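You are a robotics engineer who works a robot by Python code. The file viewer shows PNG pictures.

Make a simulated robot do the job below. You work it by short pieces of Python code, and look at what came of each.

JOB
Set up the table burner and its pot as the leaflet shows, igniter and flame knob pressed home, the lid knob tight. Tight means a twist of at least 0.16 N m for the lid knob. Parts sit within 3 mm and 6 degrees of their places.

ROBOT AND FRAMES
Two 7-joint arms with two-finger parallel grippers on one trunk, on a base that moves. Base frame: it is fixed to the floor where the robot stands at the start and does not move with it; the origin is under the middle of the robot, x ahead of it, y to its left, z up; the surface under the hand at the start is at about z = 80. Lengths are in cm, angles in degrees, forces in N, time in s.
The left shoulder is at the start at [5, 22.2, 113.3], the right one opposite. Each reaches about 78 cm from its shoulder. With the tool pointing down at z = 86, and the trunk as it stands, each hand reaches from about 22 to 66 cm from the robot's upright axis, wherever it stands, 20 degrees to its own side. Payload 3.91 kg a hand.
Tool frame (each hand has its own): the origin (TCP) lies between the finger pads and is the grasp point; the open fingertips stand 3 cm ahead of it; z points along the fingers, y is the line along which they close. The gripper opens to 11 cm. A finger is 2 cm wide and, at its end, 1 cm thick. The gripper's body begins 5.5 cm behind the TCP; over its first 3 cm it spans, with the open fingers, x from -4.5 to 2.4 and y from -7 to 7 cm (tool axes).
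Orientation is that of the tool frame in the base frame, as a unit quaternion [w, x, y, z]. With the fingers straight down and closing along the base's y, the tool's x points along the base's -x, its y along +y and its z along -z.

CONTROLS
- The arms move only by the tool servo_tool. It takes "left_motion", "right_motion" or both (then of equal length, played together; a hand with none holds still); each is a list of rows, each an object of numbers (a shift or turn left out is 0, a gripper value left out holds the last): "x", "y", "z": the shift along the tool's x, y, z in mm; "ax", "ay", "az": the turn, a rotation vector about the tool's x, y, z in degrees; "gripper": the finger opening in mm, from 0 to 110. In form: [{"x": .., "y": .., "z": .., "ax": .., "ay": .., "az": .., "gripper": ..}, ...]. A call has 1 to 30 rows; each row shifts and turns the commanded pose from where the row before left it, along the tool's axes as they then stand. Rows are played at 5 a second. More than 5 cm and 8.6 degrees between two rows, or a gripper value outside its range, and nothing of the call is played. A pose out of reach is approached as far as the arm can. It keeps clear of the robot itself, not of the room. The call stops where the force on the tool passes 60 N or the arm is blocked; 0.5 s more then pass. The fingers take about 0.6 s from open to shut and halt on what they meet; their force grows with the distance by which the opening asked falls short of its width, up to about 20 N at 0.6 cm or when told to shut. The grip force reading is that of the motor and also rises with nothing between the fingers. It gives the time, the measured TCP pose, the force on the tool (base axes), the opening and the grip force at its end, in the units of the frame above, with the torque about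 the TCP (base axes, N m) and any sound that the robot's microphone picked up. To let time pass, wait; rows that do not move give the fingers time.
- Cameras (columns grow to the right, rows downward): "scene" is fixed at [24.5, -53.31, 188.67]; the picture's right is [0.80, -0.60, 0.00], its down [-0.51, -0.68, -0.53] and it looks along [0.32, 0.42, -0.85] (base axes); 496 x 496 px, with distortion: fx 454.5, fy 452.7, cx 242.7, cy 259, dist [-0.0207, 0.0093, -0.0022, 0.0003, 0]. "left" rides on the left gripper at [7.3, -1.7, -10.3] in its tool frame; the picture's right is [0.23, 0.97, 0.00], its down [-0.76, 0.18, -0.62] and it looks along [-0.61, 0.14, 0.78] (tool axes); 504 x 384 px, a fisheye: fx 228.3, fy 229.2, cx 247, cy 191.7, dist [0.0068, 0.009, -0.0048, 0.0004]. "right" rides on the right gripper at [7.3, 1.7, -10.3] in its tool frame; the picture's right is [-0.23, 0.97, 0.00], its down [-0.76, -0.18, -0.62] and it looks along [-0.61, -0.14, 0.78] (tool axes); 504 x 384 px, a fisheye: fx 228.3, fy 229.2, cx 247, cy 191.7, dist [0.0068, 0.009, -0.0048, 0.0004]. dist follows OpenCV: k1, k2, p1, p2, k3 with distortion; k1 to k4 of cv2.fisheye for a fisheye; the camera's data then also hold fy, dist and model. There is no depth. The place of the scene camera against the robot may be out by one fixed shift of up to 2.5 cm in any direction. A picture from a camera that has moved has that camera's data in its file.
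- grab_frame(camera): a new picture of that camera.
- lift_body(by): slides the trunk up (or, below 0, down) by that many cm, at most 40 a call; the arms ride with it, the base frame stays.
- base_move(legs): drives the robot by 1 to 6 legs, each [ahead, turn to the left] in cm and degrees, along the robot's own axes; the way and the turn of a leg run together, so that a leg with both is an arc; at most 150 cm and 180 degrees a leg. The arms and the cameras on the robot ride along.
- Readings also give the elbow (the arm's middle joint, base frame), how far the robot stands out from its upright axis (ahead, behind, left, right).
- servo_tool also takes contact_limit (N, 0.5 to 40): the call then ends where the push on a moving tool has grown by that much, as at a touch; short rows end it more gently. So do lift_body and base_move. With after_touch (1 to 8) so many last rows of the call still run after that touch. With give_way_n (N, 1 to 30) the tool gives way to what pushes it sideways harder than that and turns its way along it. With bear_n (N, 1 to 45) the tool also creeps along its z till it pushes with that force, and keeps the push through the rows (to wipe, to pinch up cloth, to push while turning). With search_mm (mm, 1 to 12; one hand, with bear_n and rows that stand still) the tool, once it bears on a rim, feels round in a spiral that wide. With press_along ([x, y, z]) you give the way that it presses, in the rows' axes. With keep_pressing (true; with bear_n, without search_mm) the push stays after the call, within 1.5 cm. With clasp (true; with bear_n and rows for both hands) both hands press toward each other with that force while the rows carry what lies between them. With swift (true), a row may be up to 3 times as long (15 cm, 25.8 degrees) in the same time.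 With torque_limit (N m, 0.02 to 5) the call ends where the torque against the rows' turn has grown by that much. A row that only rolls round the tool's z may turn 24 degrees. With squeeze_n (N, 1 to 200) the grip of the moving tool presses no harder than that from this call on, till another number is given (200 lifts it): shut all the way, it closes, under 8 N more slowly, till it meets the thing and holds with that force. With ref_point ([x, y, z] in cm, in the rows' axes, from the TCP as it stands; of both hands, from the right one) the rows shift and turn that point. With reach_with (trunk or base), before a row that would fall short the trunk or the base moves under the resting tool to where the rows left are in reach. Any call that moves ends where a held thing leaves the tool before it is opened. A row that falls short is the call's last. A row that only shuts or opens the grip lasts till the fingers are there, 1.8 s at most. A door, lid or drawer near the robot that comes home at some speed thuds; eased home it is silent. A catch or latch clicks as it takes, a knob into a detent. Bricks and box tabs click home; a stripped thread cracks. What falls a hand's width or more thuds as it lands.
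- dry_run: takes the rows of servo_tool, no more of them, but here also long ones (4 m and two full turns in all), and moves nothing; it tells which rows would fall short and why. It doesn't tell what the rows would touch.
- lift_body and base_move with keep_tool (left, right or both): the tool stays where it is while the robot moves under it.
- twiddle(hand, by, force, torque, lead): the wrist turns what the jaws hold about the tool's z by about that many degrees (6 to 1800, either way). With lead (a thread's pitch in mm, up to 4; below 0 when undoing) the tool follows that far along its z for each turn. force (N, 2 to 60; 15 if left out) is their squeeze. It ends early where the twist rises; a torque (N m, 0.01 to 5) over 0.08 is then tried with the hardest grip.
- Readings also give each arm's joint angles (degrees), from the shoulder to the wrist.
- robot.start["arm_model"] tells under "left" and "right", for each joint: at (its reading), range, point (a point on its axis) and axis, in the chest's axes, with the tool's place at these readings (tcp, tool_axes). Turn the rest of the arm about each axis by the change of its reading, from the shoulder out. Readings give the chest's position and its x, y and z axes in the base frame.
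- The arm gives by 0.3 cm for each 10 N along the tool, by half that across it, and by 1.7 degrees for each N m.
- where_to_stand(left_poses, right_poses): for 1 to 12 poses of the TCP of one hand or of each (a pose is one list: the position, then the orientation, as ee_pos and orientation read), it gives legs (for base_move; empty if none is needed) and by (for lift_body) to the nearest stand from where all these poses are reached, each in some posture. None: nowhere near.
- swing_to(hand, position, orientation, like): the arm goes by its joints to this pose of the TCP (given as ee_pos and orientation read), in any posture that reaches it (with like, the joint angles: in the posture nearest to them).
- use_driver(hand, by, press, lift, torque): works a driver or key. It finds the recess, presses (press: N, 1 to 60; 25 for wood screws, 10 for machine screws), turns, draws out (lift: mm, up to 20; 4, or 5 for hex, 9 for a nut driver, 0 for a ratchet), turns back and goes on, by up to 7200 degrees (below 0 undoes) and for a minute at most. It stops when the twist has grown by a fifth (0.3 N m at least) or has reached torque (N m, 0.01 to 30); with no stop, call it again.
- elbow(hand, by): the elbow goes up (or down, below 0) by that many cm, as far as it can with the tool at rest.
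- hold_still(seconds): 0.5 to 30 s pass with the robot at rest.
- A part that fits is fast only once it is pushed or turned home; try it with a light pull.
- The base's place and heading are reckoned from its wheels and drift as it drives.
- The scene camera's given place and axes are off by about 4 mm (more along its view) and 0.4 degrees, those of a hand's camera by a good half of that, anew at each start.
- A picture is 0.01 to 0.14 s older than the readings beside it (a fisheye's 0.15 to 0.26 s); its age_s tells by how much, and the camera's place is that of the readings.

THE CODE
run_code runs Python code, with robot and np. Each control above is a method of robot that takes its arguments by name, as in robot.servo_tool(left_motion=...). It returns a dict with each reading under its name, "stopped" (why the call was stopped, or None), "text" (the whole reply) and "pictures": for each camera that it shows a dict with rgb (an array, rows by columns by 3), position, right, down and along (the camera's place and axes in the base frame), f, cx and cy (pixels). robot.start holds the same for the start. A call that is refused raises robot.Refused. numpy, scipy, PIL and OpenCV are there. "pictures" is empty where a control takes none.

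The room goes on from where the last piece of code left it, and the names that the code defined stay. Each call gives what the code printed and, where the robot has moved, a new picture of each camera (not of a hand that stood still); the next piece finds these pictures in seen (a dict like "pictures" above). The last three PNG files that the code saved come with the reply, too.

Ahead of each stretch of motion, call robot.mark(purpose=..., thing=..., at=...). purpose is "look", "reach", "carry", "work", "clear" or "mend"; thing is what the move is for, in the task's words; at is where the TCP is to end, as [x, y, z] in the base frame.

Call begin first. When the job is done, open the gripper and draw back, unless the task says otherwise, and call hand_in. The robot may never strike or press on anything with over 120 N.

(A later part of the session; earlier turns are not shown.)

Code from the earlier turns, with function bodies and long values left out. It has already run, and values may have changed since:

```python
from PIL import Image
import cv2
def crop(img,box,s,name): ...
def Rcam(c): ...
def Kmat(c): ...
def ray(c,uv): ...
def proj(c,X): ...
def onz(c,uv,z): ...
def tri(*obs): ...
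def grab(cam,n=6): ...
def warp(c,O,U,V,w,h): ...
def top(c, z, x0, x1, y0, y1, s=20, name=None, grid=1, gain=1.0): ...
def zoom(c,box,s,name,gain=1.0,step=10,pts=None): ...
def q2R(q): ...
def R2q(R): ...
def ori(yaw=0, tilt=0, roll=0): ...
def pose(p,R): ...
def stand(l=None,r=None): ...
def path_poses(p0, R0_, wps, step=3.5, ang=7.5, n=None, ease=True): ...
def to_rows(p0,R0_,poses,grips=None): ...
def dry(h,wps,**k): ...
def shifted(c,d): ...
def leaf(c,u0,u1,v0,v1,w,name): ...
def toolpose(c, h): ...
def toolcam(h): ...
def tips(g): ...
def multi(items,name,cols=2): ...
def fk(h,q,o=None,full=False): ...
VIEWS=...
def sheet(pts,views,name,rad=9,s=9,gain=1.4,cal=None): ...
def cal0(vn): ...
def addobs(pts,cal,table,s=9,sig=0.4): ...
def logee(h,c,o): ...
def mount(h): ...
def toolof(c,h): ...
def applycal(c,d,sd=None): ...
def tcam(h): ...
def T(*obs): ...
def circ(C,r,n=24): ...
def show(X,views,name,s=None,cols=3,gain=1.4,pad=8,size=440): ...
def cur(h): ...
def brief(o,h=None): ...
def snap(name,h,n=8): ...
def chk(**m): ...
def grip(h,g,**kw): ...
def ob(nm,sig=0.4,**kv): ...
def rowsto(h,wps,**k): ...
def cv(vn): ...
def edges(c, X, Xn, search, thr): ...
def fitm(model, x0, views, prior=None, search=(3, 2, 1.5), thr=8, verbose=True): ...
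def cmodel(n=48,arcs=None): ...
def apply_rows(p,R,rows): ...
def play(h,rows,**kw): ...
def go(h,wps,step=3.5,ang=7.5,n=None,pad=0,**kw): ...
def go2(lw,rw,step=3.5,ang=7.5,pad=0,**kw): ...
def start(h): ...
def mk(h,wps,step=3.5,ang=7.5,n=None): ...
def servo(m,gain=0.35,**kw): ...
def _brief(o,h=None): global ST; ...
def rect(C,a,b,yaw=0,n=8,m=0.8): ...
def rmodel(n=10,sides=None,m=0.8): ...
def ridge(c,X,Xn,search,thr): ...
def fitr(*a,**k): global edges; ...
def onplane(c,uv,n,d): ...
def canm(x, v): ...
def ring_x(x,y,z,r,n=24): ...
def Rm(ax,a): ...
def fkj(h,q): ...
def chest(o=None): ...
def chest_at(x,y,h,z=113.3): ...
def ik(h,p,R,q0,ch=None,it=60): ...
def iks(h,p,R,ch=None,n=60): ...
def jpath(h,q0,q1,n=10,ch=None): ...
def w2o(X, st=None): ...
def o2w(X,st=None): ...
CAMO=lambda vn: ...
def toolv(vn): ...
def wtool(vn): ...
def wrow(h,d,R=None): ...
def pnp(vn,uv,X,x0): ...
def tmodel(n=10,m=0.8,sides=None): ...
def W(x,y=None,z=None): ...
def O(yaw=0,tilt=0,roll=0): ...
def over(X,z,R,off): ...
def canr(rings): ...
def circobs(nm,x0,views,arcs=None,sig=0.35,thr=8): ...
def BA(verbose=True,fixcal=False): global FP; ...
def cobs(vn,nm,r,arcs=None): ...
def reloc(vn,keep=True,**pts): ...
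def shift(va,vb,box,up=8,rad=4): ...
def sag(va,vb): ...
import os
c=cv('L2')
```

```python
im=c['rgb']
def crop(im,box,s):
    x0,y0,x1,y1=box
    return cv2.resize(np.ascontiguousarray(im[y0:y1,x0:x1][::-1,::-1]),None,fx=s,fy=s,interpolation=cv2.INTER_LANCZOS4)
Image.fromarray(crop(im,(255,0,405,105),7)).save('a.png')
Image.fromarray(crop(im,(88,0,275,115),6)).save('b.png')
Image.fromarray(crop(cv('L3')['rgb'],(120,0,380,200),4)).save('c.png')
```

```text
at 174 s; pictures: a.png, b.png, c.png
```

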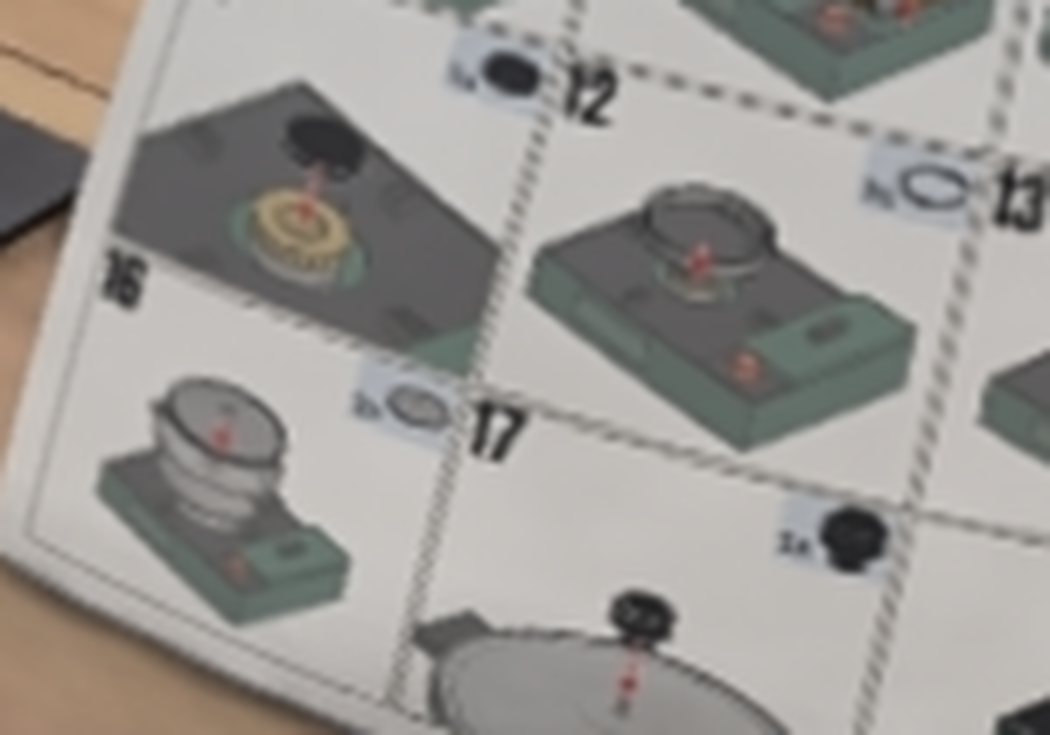

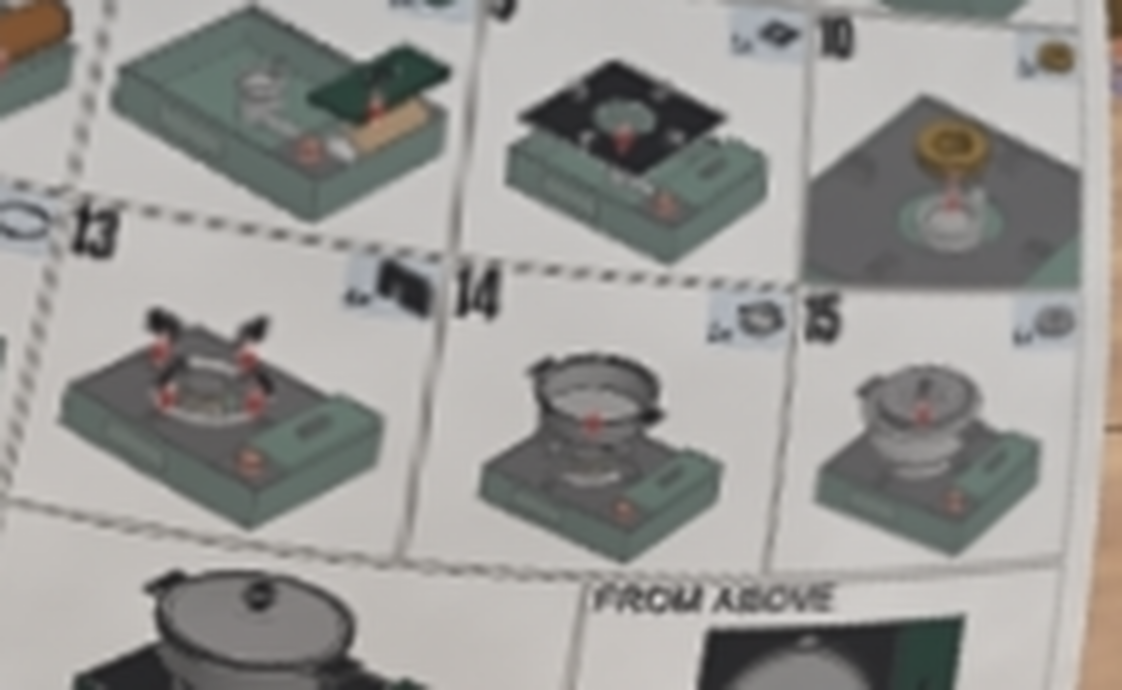

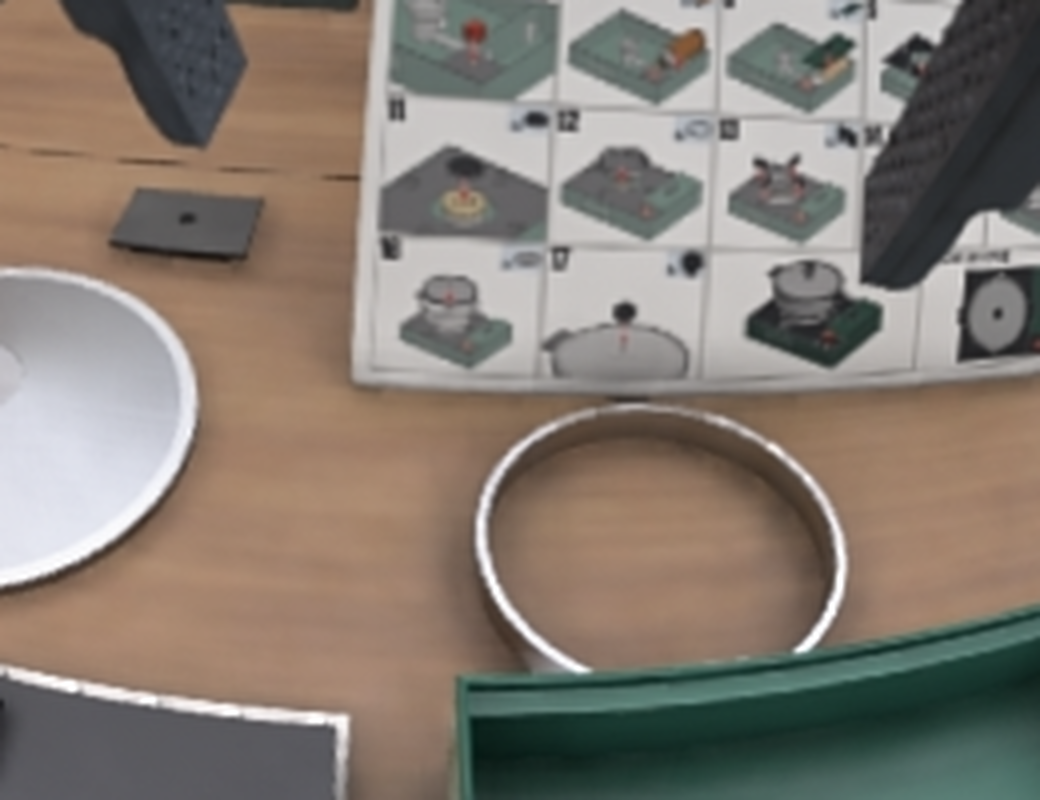

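```python
def goodviews(X,maxd=45,minang=0,hs=('left','right')):
    X=np.array(X,float); out=[]
    for k,(c,h,st) in VIEWS.items():
        if h not in hs: continue
        w=cv(k); d=X-w['position']; D=np.linalg.norm(d)
        if np.dot(d/D,w['along'])<0.4: continue
        uv=proj(w,X[None])[0]
        if not(8<uv[0]<496 and 5<uv[1]<235): continue
        el=np.degrees(np.arcsin(-d[2]/D)); az=np.degrees(np.arctan2(-d[1],-d[0]))
        if D<maxd: out.append((k,round(D,1),round(el),round(az),uv.round(0).tolist()))
    return out
for X in ([40.15,-3.32,81.5],[51.46,-17.85,81],[41,-10.5,81.5]):
    print(X); 
    for r in goodviews(X): print('  ',r)
```

```text
[40.15, -3.32, 81.5]
   ('R0', np.float64(36.1), 74, 131, [207.0, 93.0])
   ('R1', np.float64(41.0), 57, 79, [121.0, 98.0])
   ('R7', np.float64(37.0), 32, 79, [16.0, 139.0])
   ('R8', np.float64(36.7), 31, 79, [12.0, 142.0])
   ('R11', np.float64(22.1), 80, 54, [207.0, 23.0])
   ('R12', np.float64(16.1), 76, 60, [188.0, 26.0])
   ('R13', np.float64(16.1), 76, 60, [188.0, 26.0])
   ('R14', np.float64(36.4), 34, 88, [24.0, 130.0])
   ('R16', np.float64(26.0), 56, -121, [379.0, 98.0])
   ('R17', np.float64(21.8), 48, -121, [409.0, 116.0])
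   ('R18', np.float64(28.4), 56, 122, [151.0, 146.0])
   ('R19', np.float64(24.7), 50, 123, [140.0, 164.0])
   ('R20', np.float64(23.0), 46, 122, [130.0, 179.0])
   ('R21', np.float64(31.0), 71, 122, [202.0, 102.0])
   ('L29', np.float64(24.7), 60, 118, [131.0, 44.0])
   ('L30', np.float64(24.6), 53, 138, [133.0, 99.0])
   ('L31', np.float64(23.5), 51, 139, [127.0, 108.0])
   ('L32', np.float64(22.8), 50, 138, [123.0, 110.0])
   ('L33', np.float64(22.8), 50, 139, [125.0, 112.0])
   ('L34', np.float64(22.7), 49, 139, [124.0, 112.0])
   ('L35', np.float64(23.5), 49, 140, [125.0, 115.0])
   ('L36', np.float64(34.8), 58, 112, [211.0, 163.0])
   ('R37', np.float64(30.9), 71, 121, [200.0, 101.0])
   ('R41', np.float64(31.2), 55, 108, [203.0, 175.0])
   ('R42', np.float64(27.9), 49, 108, [197.0, 197.0])
   ('R43', np.float64(27.2), 48, 107, [194.0, 201.0])
   ('R44', np.float64(26.5), 47, 107, [193.0, 205.0])
   ('R45', np.float64(26.6), 47, 108, [194.0, 205.0])
   ('R46', np.float64(35.0), 36, -58, [108.0, 212.0])
   ('R48', np.float64(33.1), 31, -58, [97.0, 231.0])
   ('R49', np.float64(30.3), 61, 66, [122.0, 31.0])
   ('R50', np.float64(27.3), 58, 68, [107.0, 32.0])
   ('R51', np.float64(23.6), 52, 68, [82.0, 35.0])
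   ('R52', np.float64(23.6), 52, 67, [82.0, 35.0])
   ('R53', np.float64(29.6), 74, -112, [314.0, 51.0])
   ('R55', np.float64(29.5), 74, -112, [314.0, 51.0])
   ('R56', np.float64(29.5), 74, -112, [314.0, 52.0])
   ('R57', np.float64(29.5), 74, -112, [314.0, 52.0])
   ('R61', np.float64(29.5), 74, -112, [314.0, 51.0])
   ('R62', np.float64(29.5), 74, -112, [314.0, 51.0])
   ('R63', np.float64(29.5), 74, -112, [314.0, 52.0])
   ('R64', np.float64(29.5), 74, -112, [314.0, 51.0])
[51.46, -17.85, 81]
   ('R2', np.float64(26.4), 84, 118, [227.0, 54.0])
   ('R3', np.float64(23.1), 86, 65, [227.0, 35.0])
   ('R4', np.float64(16.8), 76, 68, [188.0, 50.0])
   ('R5', np.float64(16.7), 75, 60, [185.0, 44.0])
   ('R6', np.float64(20.4), 79, 58, [196.0, 43.0])
   ('R11', np.float64(29.8), 48, 117, [125.0, 161.0])
   ('R12', np.float64(25.9), 39, 118, [100.0, 196.0])
   ('R13', np.float64(25.9), 39, 118, [100.0, 196.0])
   ('R16', np.float64(29.1), 49, 174, [264.0, 202.0])
   ('R17', np.float64(25.2), 41, 174, [267.0, 233.0])
   ('R18', np.float64(41.9), 35, 125, [113.0, 224.0])
   ('R21', np.float64(41.2), 46, 126, [163.0, 195.0])
   ('L29', np.float64(37.6), 36, 124, [52.0, 124.0])
   ('L30', np.float64(38.7), 31, 132, [60.0, 160.0])
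   ('L31', np.float64(38.1), 29, 133, [56.0, 168.0])
   ('L32', np.float64(37.6), 28, 132, [52.0, 171.0])
   ('L33', np.float64(37.6), 28, 133, [54.0, 171.0])
   ('L34', np.float64(37.5), 28, 133, [52.0, 171.0])
   ('L35', np.float64(38.3), 28, 133, [55.0, 171.0])
   ('R37', np.float64(41.1), 46, 125, [160.0, 194.0])
   ('R38', np.float64(20.8), 53, 150, [301.0, 179.0])
   ('R39', np.float64(18.0), 45, 151, [313.0, 208.0])
   ('R40', np.float64(17.8), 45, 151, [313.0, 207.0])
   ('R46', np.float64(23.6), 65, -68, [162.0, 102.0])
   ('R47', np.float64(19.4), 58, -67, [144.0, 124.0])
   ('R48', np.float64(20.4), 60, -68, [148.0, 117.0])
   ('R49', np.float64(39.2), 44, 101, [79.0, 144.0])
   ('R50', np.float64(37.1), 40, 102, [67.0, 154.0])
   ('R51', np.float64(34.3), 34, 102, [49.0, 172.0])
   ('R52', np.float64(34.3), 34, 102, [49.0, 172.0])
   ('R53', np.float64(33.0), 61, 155, [222.0, 152.0])
   ('L55', np.float64(33.9), 42, 107, [43.0, 88.0])
   ('R55', np.float64(32.9), 61, 155, [222.0, 152.0])
   ('L56', np.float64(32.5), 39, 106, [30.0, 91.0])
   ('R56', np.float64(32.9), 61, 155, [222.0, 152.0])
   ('R57', np.float64(32.9), 61, 155, [222.0, 152.0])
   ('R61', np.float64(32.9), 61, 155, [222.0, 152.0])
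   ('R62', np.float64(32.9), 61, 155, [222.0, 152.0])
   ('R63', np.float64(32.9), 61, 155, [222.0, 152.0])
   ('R64', np.float64(32.9), 61, 155, [222.0, 152.0])
[41, -10.5, 81.5]
   ('R0', np.float64(38.4), 64, 117, [167.0, 110.0])
   ('R11', np.float64(24.1), 65, 82, [139.0, 58.0])
   ('R12', np.float64(18.9), 56, 84, [103.0, 74.0])
   ('R13', np.float64(18.9), 56, 84, [104.0, 74.0])
   ('R16', np.float64(23.7), 65, -148, [316.0, 114.0])
   ('R17', np.float64(19.0), 58, -147, [335.0, 135.0])
   ('R18', np.float64(32.7), 46, 114, [111.0, 166.0])
   ('R19', np.float64(29.5), 40, 115, [97.0, 184.0])
   ('R20', np.float64(28.1), 36, 114, [87.0, 198.0])
   ('R21', np.float64(33.9), 60, 111, [162.0, 129.0])
   ('L29', np.float64(28.7), 48, 110, [75.0, 53.0])
   ('L30', np.float64(28.6), 43, 125, [79.0, 102.0])
   ('L31', np.float64(27.7), 41, 125, [72.0, 110.0])
   ('L32', np.float64(27.1), 40, 125, [67.0, 113.0])
   ('L33', np.float64(27.0), 40, 126, [69.0, 114.0])
   ('L34', np.float64(27.0), 40, 125, [68.0, 113.0])
   ('L35', np.float64(27.7), 40, 127, [70.0, 116.0])
   ('L36', np.float64(39.0), 49, 107, [192.0, 195.0])
   ('R37', np.float64(33.8), 60, 111, [159.0, 128.0])
   ('R38', np.float64(16.1), 86, -114, [262.0, 30.0])
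   ('R39', np.float64(12.3), 83, -118, [272.0, 27.0])
   ('R40', np.float64(12.1), 83, -113, [271.0, 25.0])
   ('R41', np.float64(35.8), 45, 105, [185.0, 209.0])
   ('R42', np.float64(33.0), 40, 105, [179.0, 231.0])
   ('R46', np.float64(30.2), 44, -50, [144.0, 199.0])
   ('R47', np.float64(27.3), 36, -49, [132.0, 228.0])
   ('R48', np.float64(27.9), 38, -50, [134.0, 220.0])
   ('R49', np.float64(33.9), 52, 76, [81.0, 62.0])
   ('R50', np.float64(31.4), 48, 77, [64.0, 67.0])
   ('R51', np.float64(28.1), 42, 77, [39.0, 77.0])
   ('R52', np.float64(28.1), 42, 77, [39.0, 77.0])
   ('R53', np.float64(28.7), 82, -172, [257.0, 68.0])
   ('R55', np.float64(28.5), 82, -172, [257.0, 68.0])
   ('R56', np.float64(28.5), 82, -172, [257.0, 68.0])
   ('R57', np.float64(28.6), 82, -172, [257.0, 68.0])
   ('R61', np.float64(28.5), 82, -172, [257.0, 68.0])
   ('R62', np.float64(28.6), 82, -172, [257.0, 68.0])
   ('R63', np.float64(28.6), 82, -172, [257.0, 68.0])
   ('R64', np.float64(28.6), 82, -172, [257.0, 68.0])
at 174 s; pictures: none, as the robot has not moved
```

```python
def box3(c,r,h): return [[c[0]+a*r,c[1]+b*r,c[2]+z] for a in(-1,1) for b in(-1,1) for z in (0,h)]
def look(c,r,views,name,gain=1.6,cols=3,size=400,pts=None):
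    out=[]
    for vn in views:
        w=cv(vn); uv=proj(w,np.array([c],float))[0]; D=np.linalg.norm(np.array(c)-w['position']); f=454 if VIEWS[vn][1]=='scene' else 228
        rr=r/D*f
        im=zoom(w,(uv[0]-rr,uv[1]-rr,uv[0]+rr,uv[1]+rr),size/(2*rr),None,gain,5 if rr<30 else 10,None if pts is None else proj(w,np.array(pts,float).reshape(-1,3)))
        im=cv2.copyMakeBorder(im,0,5,0,5,cv2.BORDER_CONSTANT)[:size,:size].copy(); cv2.putText(im,vn,(size-55,size-8),0,0.6,(255,128,0),2); out.append(im)
    while len(out)%cols: out.append(np.zeros_like(out[0]))
    Image.fromarray(np.vstack([np.hstack(out[i:i+cols]) for i in range(0,len(out),cols)])).save(name)
look([40.15,-3.32,81.5],5,['R13','R17','R20','R14','R46','L33'],'a.png')
look([51.46,-17.85,81],4.5,['R5','R13','R17','R40','R47','L33'],'b.png',gain=2)
look([41,-10.5,81.5],3.2,['R13','R17','R20','R40','R47','L33'],'c.png',gain=2.2)
```

```text
at 174 s; pictures: a.png, b.png, c.png
```

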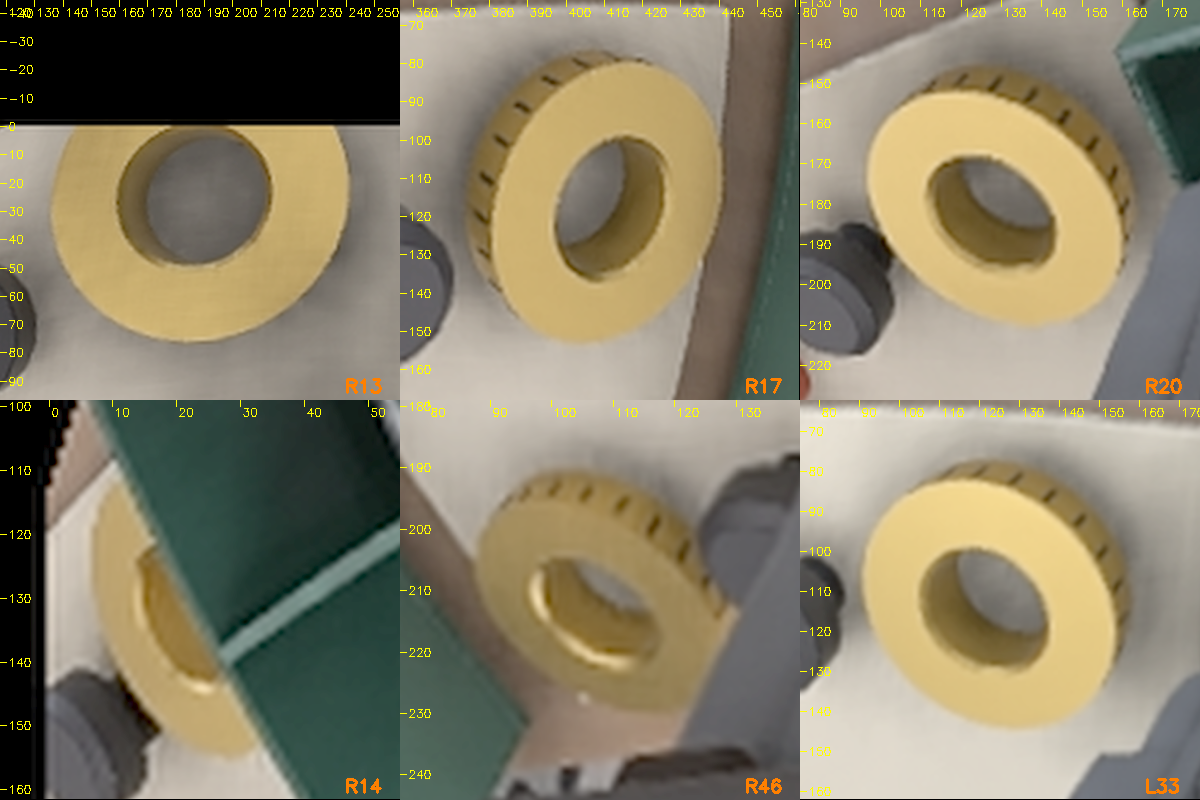

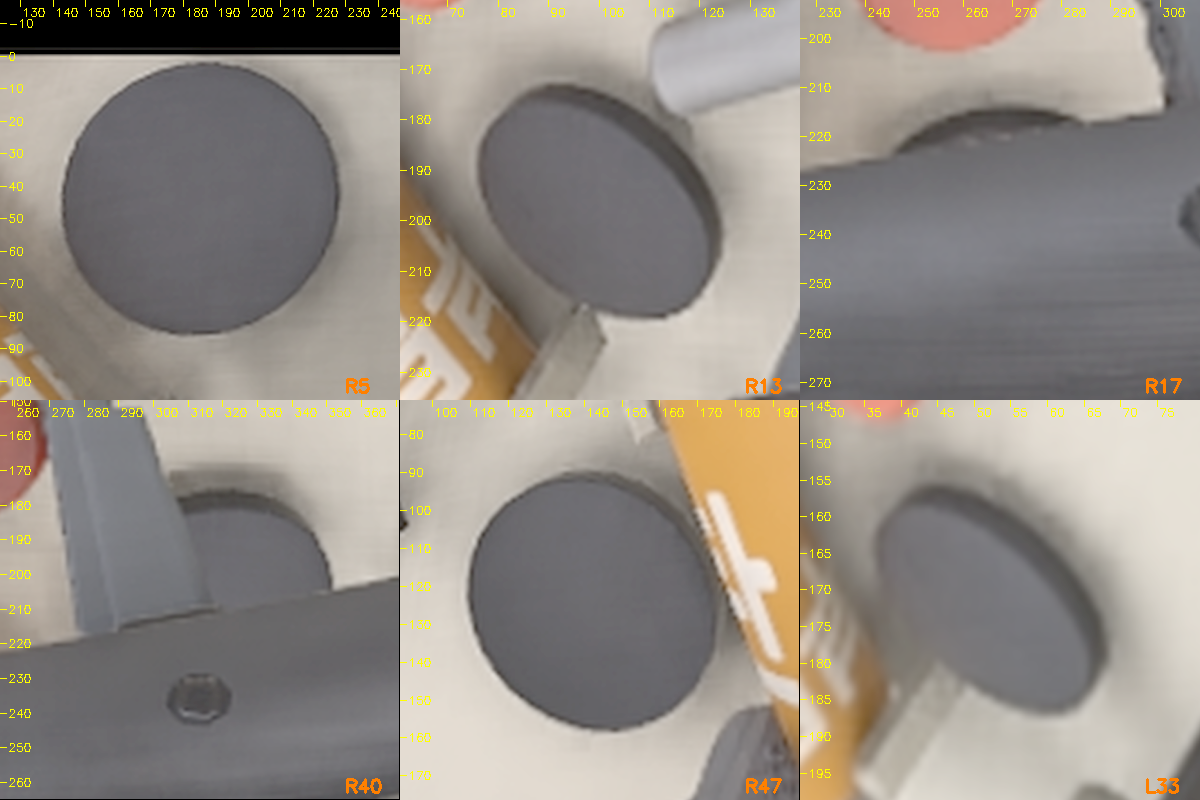

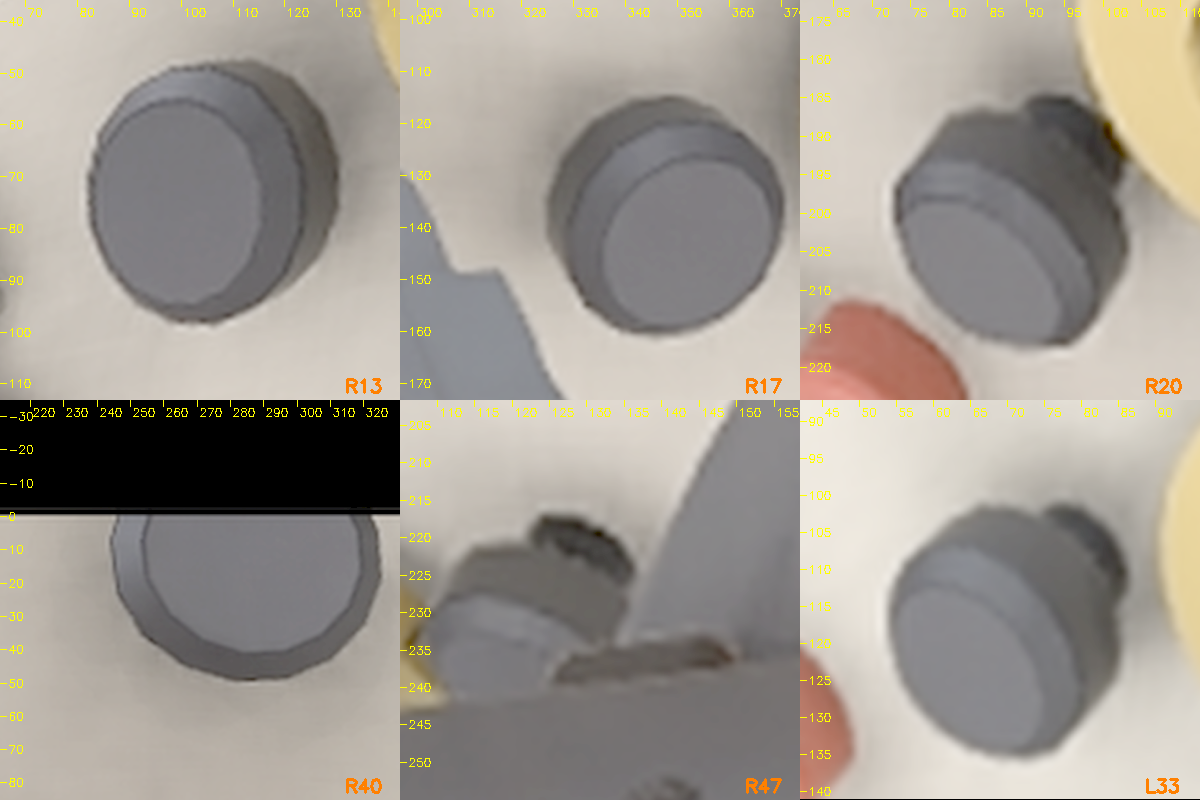

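```python
for r in goodviews([70.5,29,81],50): print(r)
look([70.5,29,81],10,['L3','L37','L1','R1','S64','R64'],'a.png',gain=1.2)
yx=fitm(cmodel(),[40.15,-3.32,82.17,3.34],['R64','R44','R46','R51'],prior=[1,1,1,1])
yb=fitm(cmodel(arcs={'R20':(70,170),'R17':(-170,-70),'R44':(60,160),'L33':(90,190),'R46':(-110,-20)}),[40.15,-3.32,81.05,3.34],['R20','R17','R44','L33','R46'],prior=[.01,.01,1,.01])
```

```text
('R1', np.float64(45.1), 51, -158, [367.0, 146.0])
('L3', np.float64(39.0), 53, 156, [217.0, 64.0])
('R7', np.float64(31.5), 40, -176, [327.0, 225.0])
('R8', np.float64(30.9), 38, -177, [328.0, 230.0])
('R11', np.float64(46.3), 29, -134, [443.0, 205.0])
('R12', np.float64(43.7), 22, -134, [458.0, 234.0])
('R13', np.float64(43.8), 22, -134, [457.0, 234.0])
('L22', np.float64(37.1), 57, 180, [387.0, 61.0])
('L37', np.float64(37.0), 54, 162, [159.0, 160.0])
('R41', np.float64(46.8), 34, -157, [466.0, 141.0])
('R42', np.float64(44.5), 29, -158, [481.0, 155.0])
('R43', np.float64(43.9), 28, -157, [484.0, 158.0])
('R44', np.float64(43.5), 27, -157, [489.0, 161.0])
('R45', np.float64(43.6), 27, -157, [488.0, 161.0])
('L46', np.float64(36.9), 53, 162, [159.0, 161.0])
('R49', np.float64(41.2), 41, -142, [389.0, 184.0])
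('L49', np.float64(36.9), 54, 162, [159.0, 161.0])
('R50', np.float64(39.2), 37, -143, [397.0, 198.0])
('R51', np.float64(36.7), 32, -143, [411.0, 218.0])
('L51', np.float64(36.9), 53, 162, [159.0, 161.0])
('R52', np.float64(36.7), 32, -143, [411.0, 218.0])
('L57', np.float64(45.4), 23, 133, [28.0, 224.0])
('L64', np.float64(38.9), 41, 176, [191.0, 228.0])
[40.2  -3.41 82.47  3.32] {'R64': (48, 0.29), 'R44': (32, 0.68), 'R46': (19, 0.94), 'R51': (41, 0.21)}
[40.19 -3.37 80.93  3.34] {'R20': (43, 0.18), 'R17': (47, 0.16), 'R44': (21, 0.88), 'L33': (48, 0.48), 'R46': (46, 0.57)}
at 174 s; pictures: a.png
```

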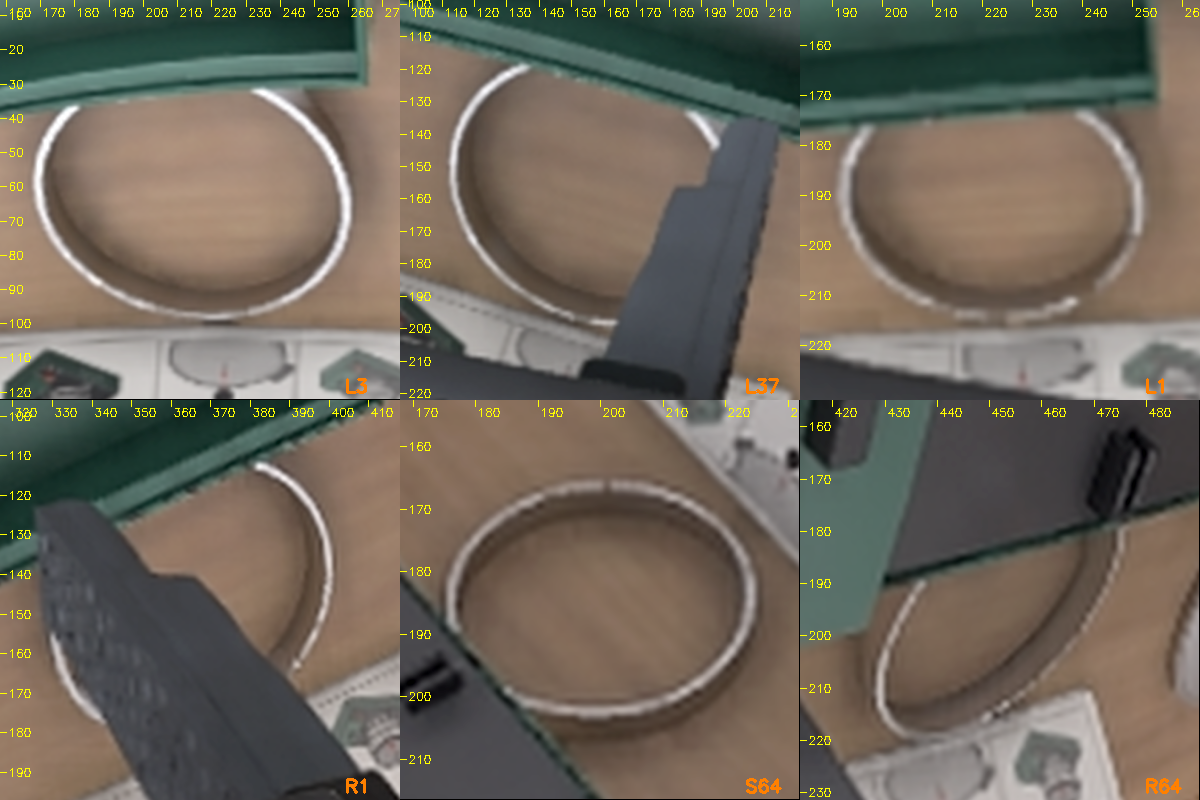

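```python
wr=fitr(cmodel(),[70.5,29,82,7.3],['L3','S64','R64','L37'],prior=[2,2,2,2],search=(6,3,2))
wr=fitr(cmodel(),wr,['L3','S64','R64','L37'],prior=[2,2,2,2],search=(2,1.5))
show(circ(wr[:3],wr[3]) if False else cmodel()(wr,'')[0],['L3','S64','R64'],'a.png',size=400)
yx=fitm(cmodel(),[40.15,-3.32,82.17,3.34],['R64','R17','R51','L33','R20'],prior=[1,1,1,1],search=(2,1.5))
show(cmodel()(yx,'')[0],['R64','R17','R51','L33','R20'],'b.png',size=400)
```

```text
[70.3  28.62 81.88  7.3 ] {'L3': (45, 0.05), 'S64': (46, 0.23), 'R64': (33, 0.28), 'L37': (28, 0.03)}
[70.3  28.62 81.87  7.3 ] {'L3': (44, 0.24), 'S64': (43, 0.01), 'R64': (31, 0.26), 'L37': (29, 0.01)}
[40.13 -3.36 82.19  3.35] {'R64': (48, 0.34), 'R17': (48, 0.14), 'R51': (31, 0.81), 'L33': (48, 0.55), 'R20': (48, 0.22)}
at 174 s; pictures: a.png, b.png
```

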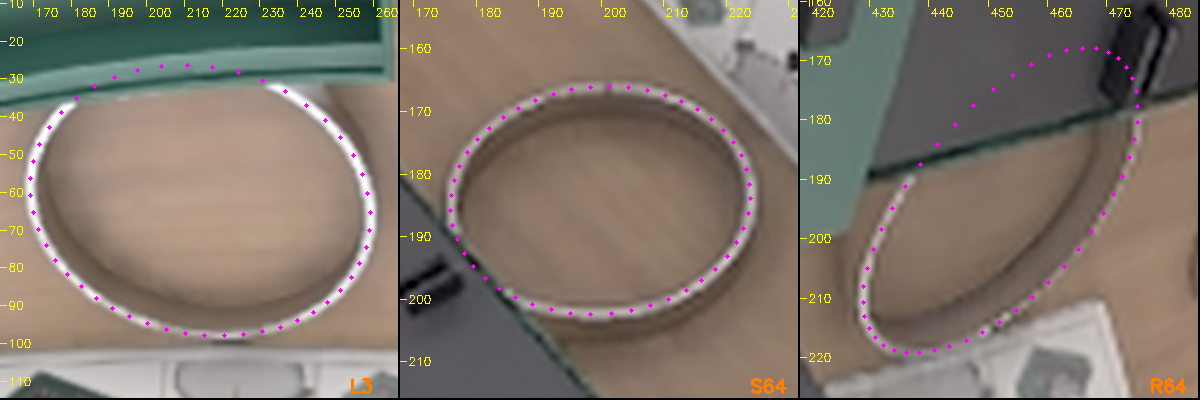

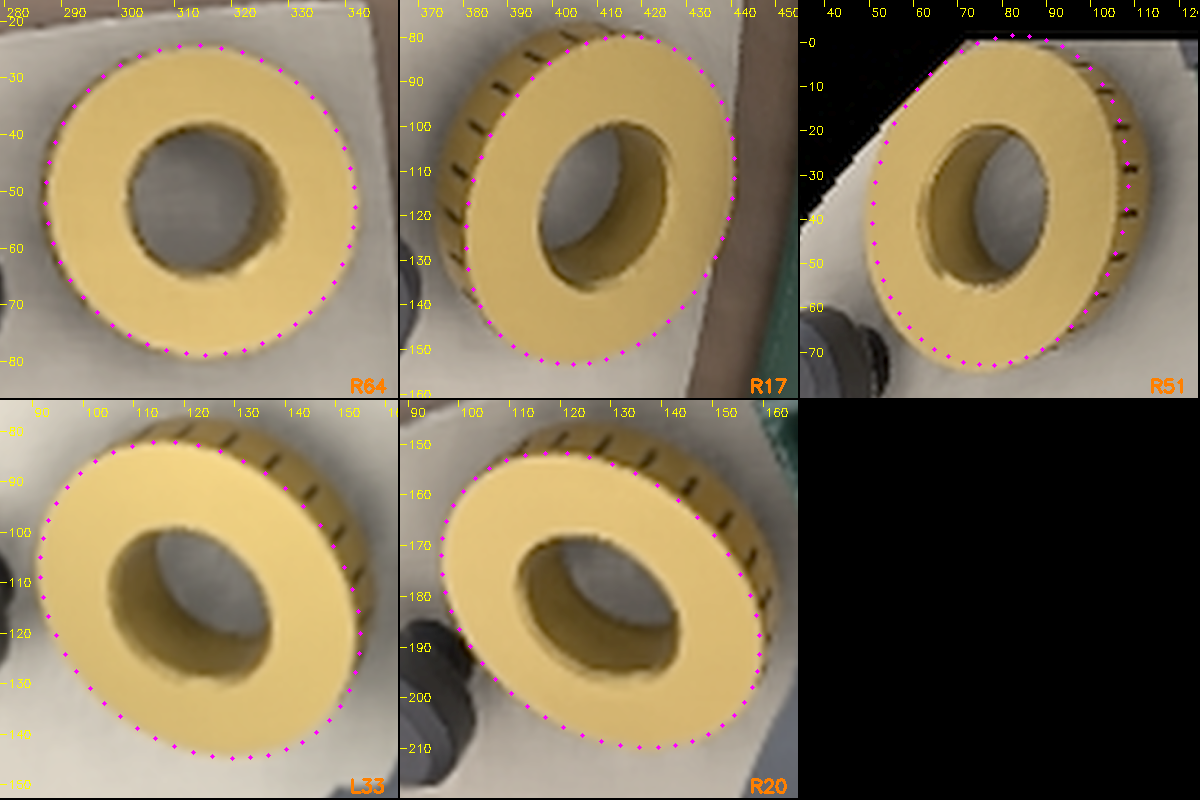

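```python
def pinch(c,r,ang): return np.array([c[0]+r*np.cos(np.radians(ang)),c[1]+r*np.sin(np.radians(ang))])
B0=np.array([48.6,24.77])
for a0,a1 in ((120,135),(90,45),(120,45)):
    P0=pinch(wr,7.3,a0); P1=pinch(B0,7.3,a1)
    print(a0,a1)
    dry('left',[(W(*P0,95),O(a0-90)),(W(*P0,83.4),O(a0-90)),(W(*P0,94),O(a0-90)),(W(*P1,94),O(a1-90)),(W(*P1,90),O(a1-90))],step=5,ang=8.5)
dry('right',[(W(40.15,-3.35,90),O(-25)),(W(40.15,-3.35,84),O(-25)),(W(40.15,-3.35,95),O(-25)),(W(48.6,24.77,95),O(0)),(W(48.6,24.77,90),O(0))],step=5,ang=8.5)
```

```text
120 135
every row is in reach
90 45
every row is in reach
120 45
every row is in reach
right hand would fall short: row 15 (row 15: the arm would meet the other arm; short by 3.7 cm and 0.0 degrees; the last pose is in reach with the trunk moved by -5.0 cm; with reach_with the robot looks for a place from which the rows are in reach)
at 174 s; pictures: scene
```

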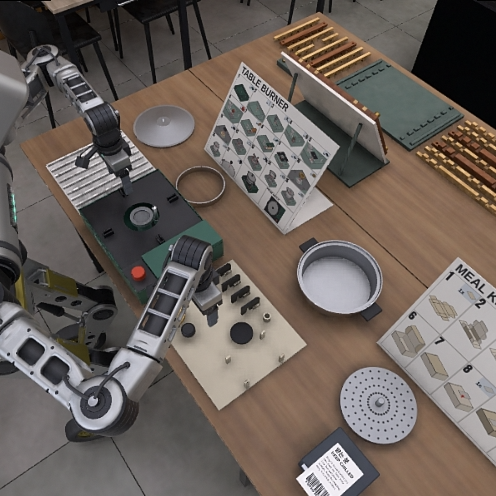

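```python
P0=pinch(wr,7.3,120)
robot.mark(purpose='reach',thing='burner ring (right hand), wind ring (left hand)',at=W(40.15,-3.35,84.1).tolist())
o=go2([(W(61,34.5,96),O(20),45),(W(*P0,89.5),O(30),30)],[(W(41,-5.5,94),O(-18),84),(W(40.15,-3.35,88),O(-25),84)])
for v,h in (('L65','left'),('R65','right'),('S65','scene')): snap(v,h)
y65=fitm(cmodel(),yx,['R65'],prior=[1,1,0.02,0.02],search=(4,2,1.5))
w65=fitr(cmodel(),wr,['L65'],prior=[1,1,0.02,0.02],search=(4,2,1.5))
print(wtool('R65')[0],wtool('L65')[0])
show(cmodel()(y65,'')[0],['R65'],'a.png',size=600); show(cmodel()(w65,'')[0],['L65'],'b.png',size=700)
```

```text
t=175.8
 left p=[66.27, 34.95, 89.55] F=[-0.1, 0.8, -0.5] M=[0.0, 0.01, 0.0] gap=2.99 gf=0.0 q=[82.0, 47.1, -88.0, 86.5, 85.0, -86.1, 86.8]
 right p=[39.84, -3.15, 88.08] F=[-1.0, -0.3, 0.4] M=[-0.01, 0.03, 0.02] gap=8.42 gf=0.1 q=[78.6, 52.6, -91.0, 122.4, -101.5, 85.2, -102.1]
  cam left [66.25 34.9  89.41] [-0.005  0.004 -1.   ] 30.0
  cam right [39.77 -3.22 87.91] [ 0.004 -0.002 -1.   ] -24.8
   err vs cmd [-0.05 -0.15 -0.09] [ 0.23  0.3  -0.27]
   err vs cmd [-0.18  0.12 -0.09] [-0.1  -0.24 -0.04]
[40.14 -3.4  82.19  3.34] {'R65': (48, 0.13)}
[70.41 28.65 81.87  7.29] {'L65': (44, 0.24)}
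[39.96744618 -3.23120004 87.9135476 ] [66.6016305  34.78520027 89.41264584]
at 176 s; pictures: scene, right, left, a.png, b.png
```

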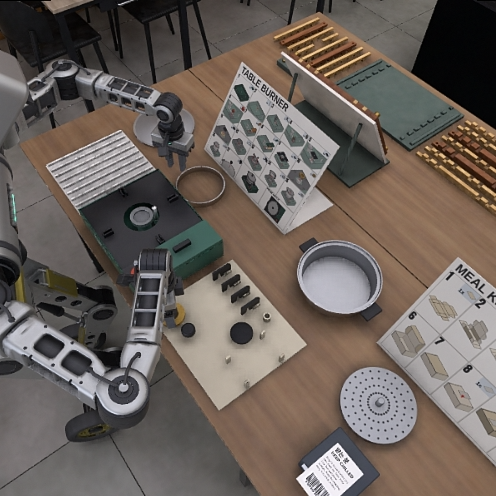

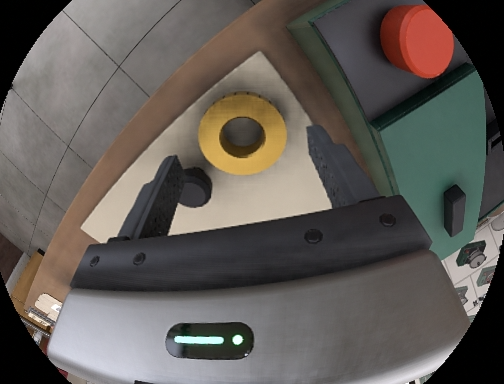

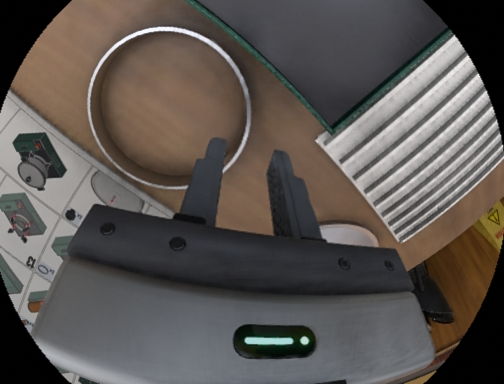

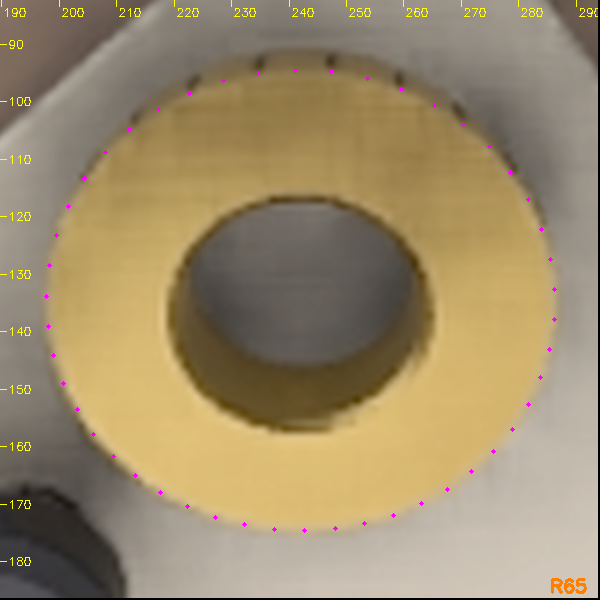

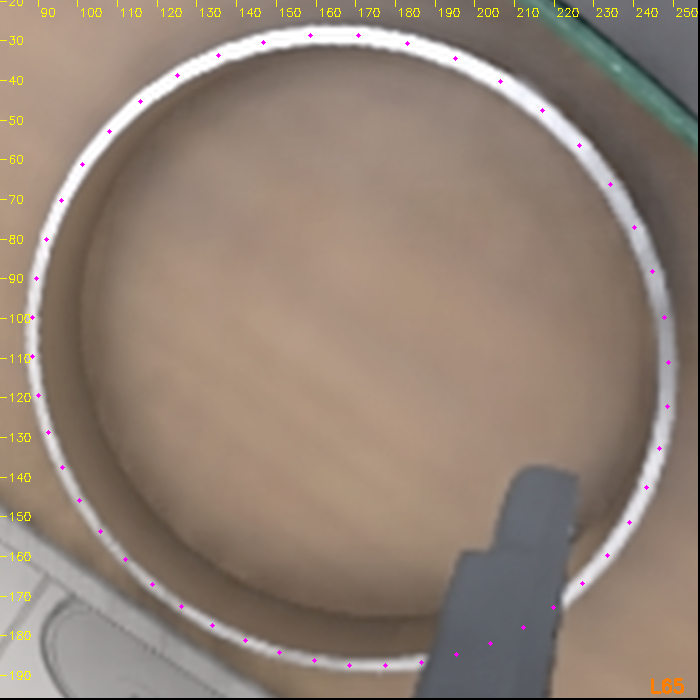

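```python
P0=pinch(w65,7.28,120)
o=go2([(W(*P0,83.45),O(30),24)],[(W(y65[0],y65[1],84.15),O(-25),82)],step=2,pad=1)
for v,h in (('L66','left'),('R66','right')): snap(v,h)
y66=fitm(cmodel(),y65,['R66'],prior=[1,1,0.02,0.02],search=(4,2,1.5))
w66=fitr(cmodel(),w65,['L66'],prior=[1,1,0.02,0.02],search=(4,2,1.5))
def intool(v,X): p,R=wtool(v); return R.inv().apply(np.array(X,float)[...,:3]-p)
print(intool('R66',y66),intool('L66',w66))
```

```text
t=177.2
 left p=[66.44, 35.11, 83.46] F=[-0.6, 0.2, -0.4] M=[0.01, 0.02, 0.0] gap=2.39 gf=0.1 q=[76.3, 45.8, -90.8, 83.2, 81.6, -78.2, 85.5]
 right p=[39.88, -3.41, 84.13] F=[-0.6, -0.1, 0.2] M=[-0.01, -0.01, 0.01] gap=8.24 gf=0.1 q=[74.0, 51.7, -93.7, 119.7, -107.1, 80.8, -102.8]
  cam left [66.48 35.19 83.53] [ 0.002 -0.003 -1.   ] 30.0
  cam right [39.79 -3.37 84.16] [ 0.006  0.002 -1.   ] -24.7
   err vs cmd [0.07 0.11 0.08] [-0.16 -0.1  -0.23]
   err vs cmd [-0.15  0.02  0.01] [ 0.1  -0.35  0.04]
[40.08 -3.47 82.19  3.35] {'R66': (47, 0.14)}
[70.42 28.66 81.87  7.29] {'L66': (33, 0.23)}
[-0.10903068 -0.05153573  1.96464284] [ 0.07382543 -7.33241932  1.68223434]
at 177 s; pictures: scene, right, left
```

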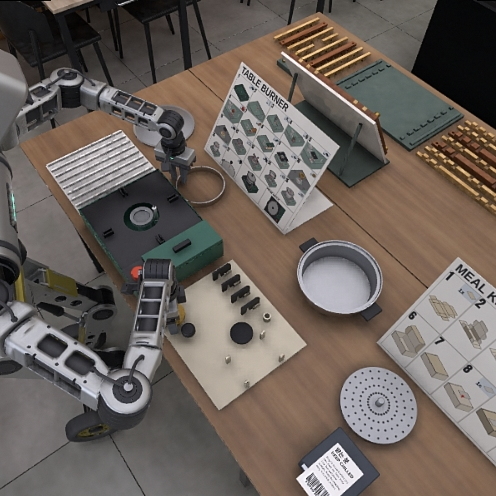

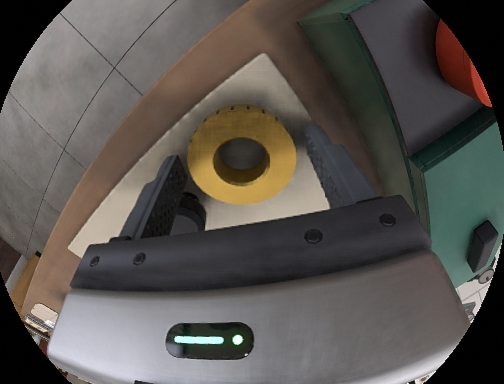

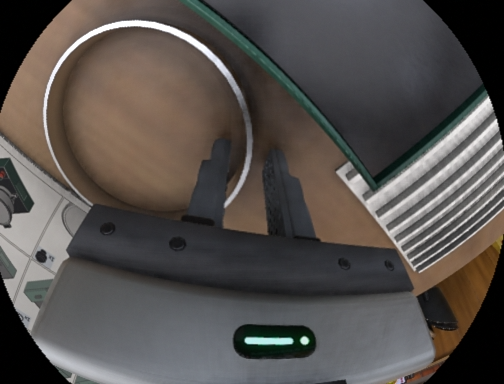

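```python
o=servo(dict(left_motion=[dict(gripper=0)],right_motion=[dict(gripper=0)]),squeeze_n=200)
robot.mark(purpose='carry',thing='burner ring',at=W(48.6,24.77,90.2).tolist())
o=go('right',[(W(40.2,-3.2,90),O(-25)),(W(41.5,0.5,95),O(-22)),(W(47.5,20,95.5),O(-10)),(W(48.6,24.77,93),O(-8))])
for v,h in (('L67','left'),('R67','right'),('S67','scene')): snap(v,h)
print(wtool('R67')[0])
```

```text
t=178.1
 left p=[66.44, 35.1, 83.51] F=[0.2, -0.5, 0.3] M=[0.04, 0.04, 0.01] gap=0.32 gf=20.1 q=[76.3, 45.8, -90.7, 83.2, 81.6, -78.3, 85.5]
 right p=[39.87, -3.41, 84.12] F=[-1.2, 0.2, -0.3] M=[-0.04, 0.0, 0.02] gap=6.64 gf=19.6 q=[74.0, 51.8, -93.7, 119.8, -107.1, 80.7, -102.9]
  cam left [66.48 35.19 83.58] [ 0.001 -0.002 -1.   ] 30.0
  cam right [39.79 -3.37 84.15] [ 0.006  0.003 -1.   ] -24.7
   err vs cmd [0.04 0.07 0.1 ] [-0.08 -0.05 -0.17]
   err vs cmd [-0.1   0.02 -0.01] [ 0.12 -0.25  0.05]
t=181.0
 right p=[48.43, 24.89, 92.88] F=[-0.3, -0.1, -0.4] M=[0.0, -0.02, 0.01] gap=6.64 gf=19.9 q=[84.8, -4.9, -88.6, 86.5, -95.4, 91.6, -98.3]
  cam right [48.38 25.06 92.86] [ 0.003 -0.001 -1.   ] -7.6
   err vs cmd [ 0.09  0.25 -0.14] [-0.06 -0.14  0.12]
[48.69091627 25.01611554 92.86126145]
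at 181 s; pictures: scene, right, left
```

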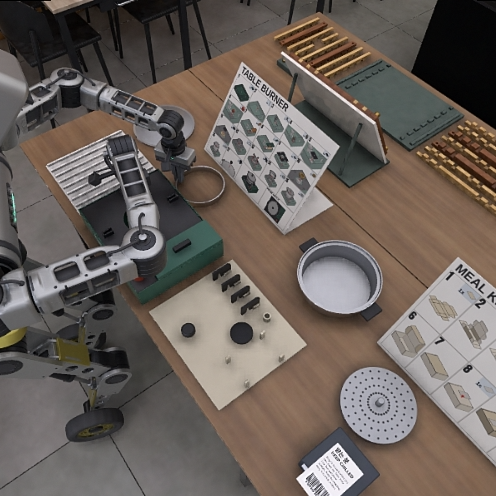

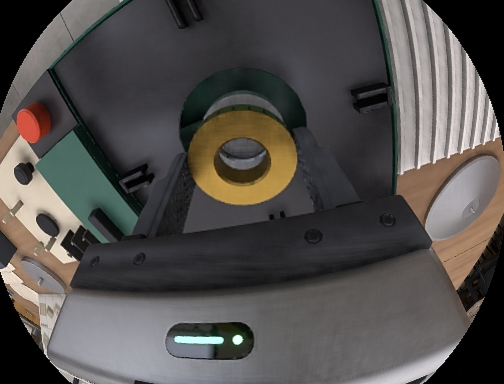

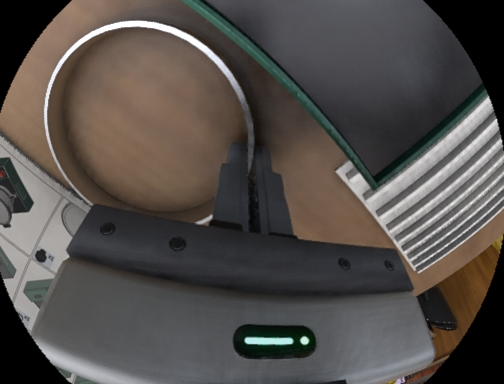

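```python
p,R=wtool('R67')
y67=fitm(cmodel(),np.r_[p+R.apply([-0.1,0,1.96]),3.345],['R67'],prior=[1,1,0.02,0.02],search=(3,2,1.5))
print('in tool',intool('R67',y67))
h67=fitm(cmodel(arcs={'R67':(95,245)}),[48.55,24.8,86.6,4.95],['R67'],prior=[1,1,0.02,0.02],search=(4,2,1.5))
b67=fitm(cmodel(arcs={'R67':(130,215)}),[48.6,24.77,86.95,3.22],['R67'],prior=[1,1,0.02,0.02],search=(3,2,1.5))
r67=fitm(cmodel(arcs={'R67':(-35,25)}),[48.6,24.77,86.95,3.22],['R67'],prior=[1,0.02,0.02,0.02],search=(3,2,1.5))
pts=np.vstack([cmodel()(x,'')[0] for x in (y67,h67,b67)])
zoom(cv('R67'),(170,55,320,230),6,'a.png',gain=1.5,pts=proj(cv('R67'),pts))
zoom(cv('R67'),(170,55,320,230),6,'b.png',gain=1.5)
```

```text
[48.85 24.98 90.9   3.36] {'R67': (48, 0.14)}
in tool [-0.15739611 -0.00814371  1.95882258]
[48.65 25.05 86.6   4.94] {'R67': (48, 0.35)}
[48.76 24.97 86.95  3.22] {'R67': (48, 0.11)}
[48.5  24.77 86.95  3.22] {'R67': (40, 0.45)}
at 181 s; pictures: a.png, b.png
```

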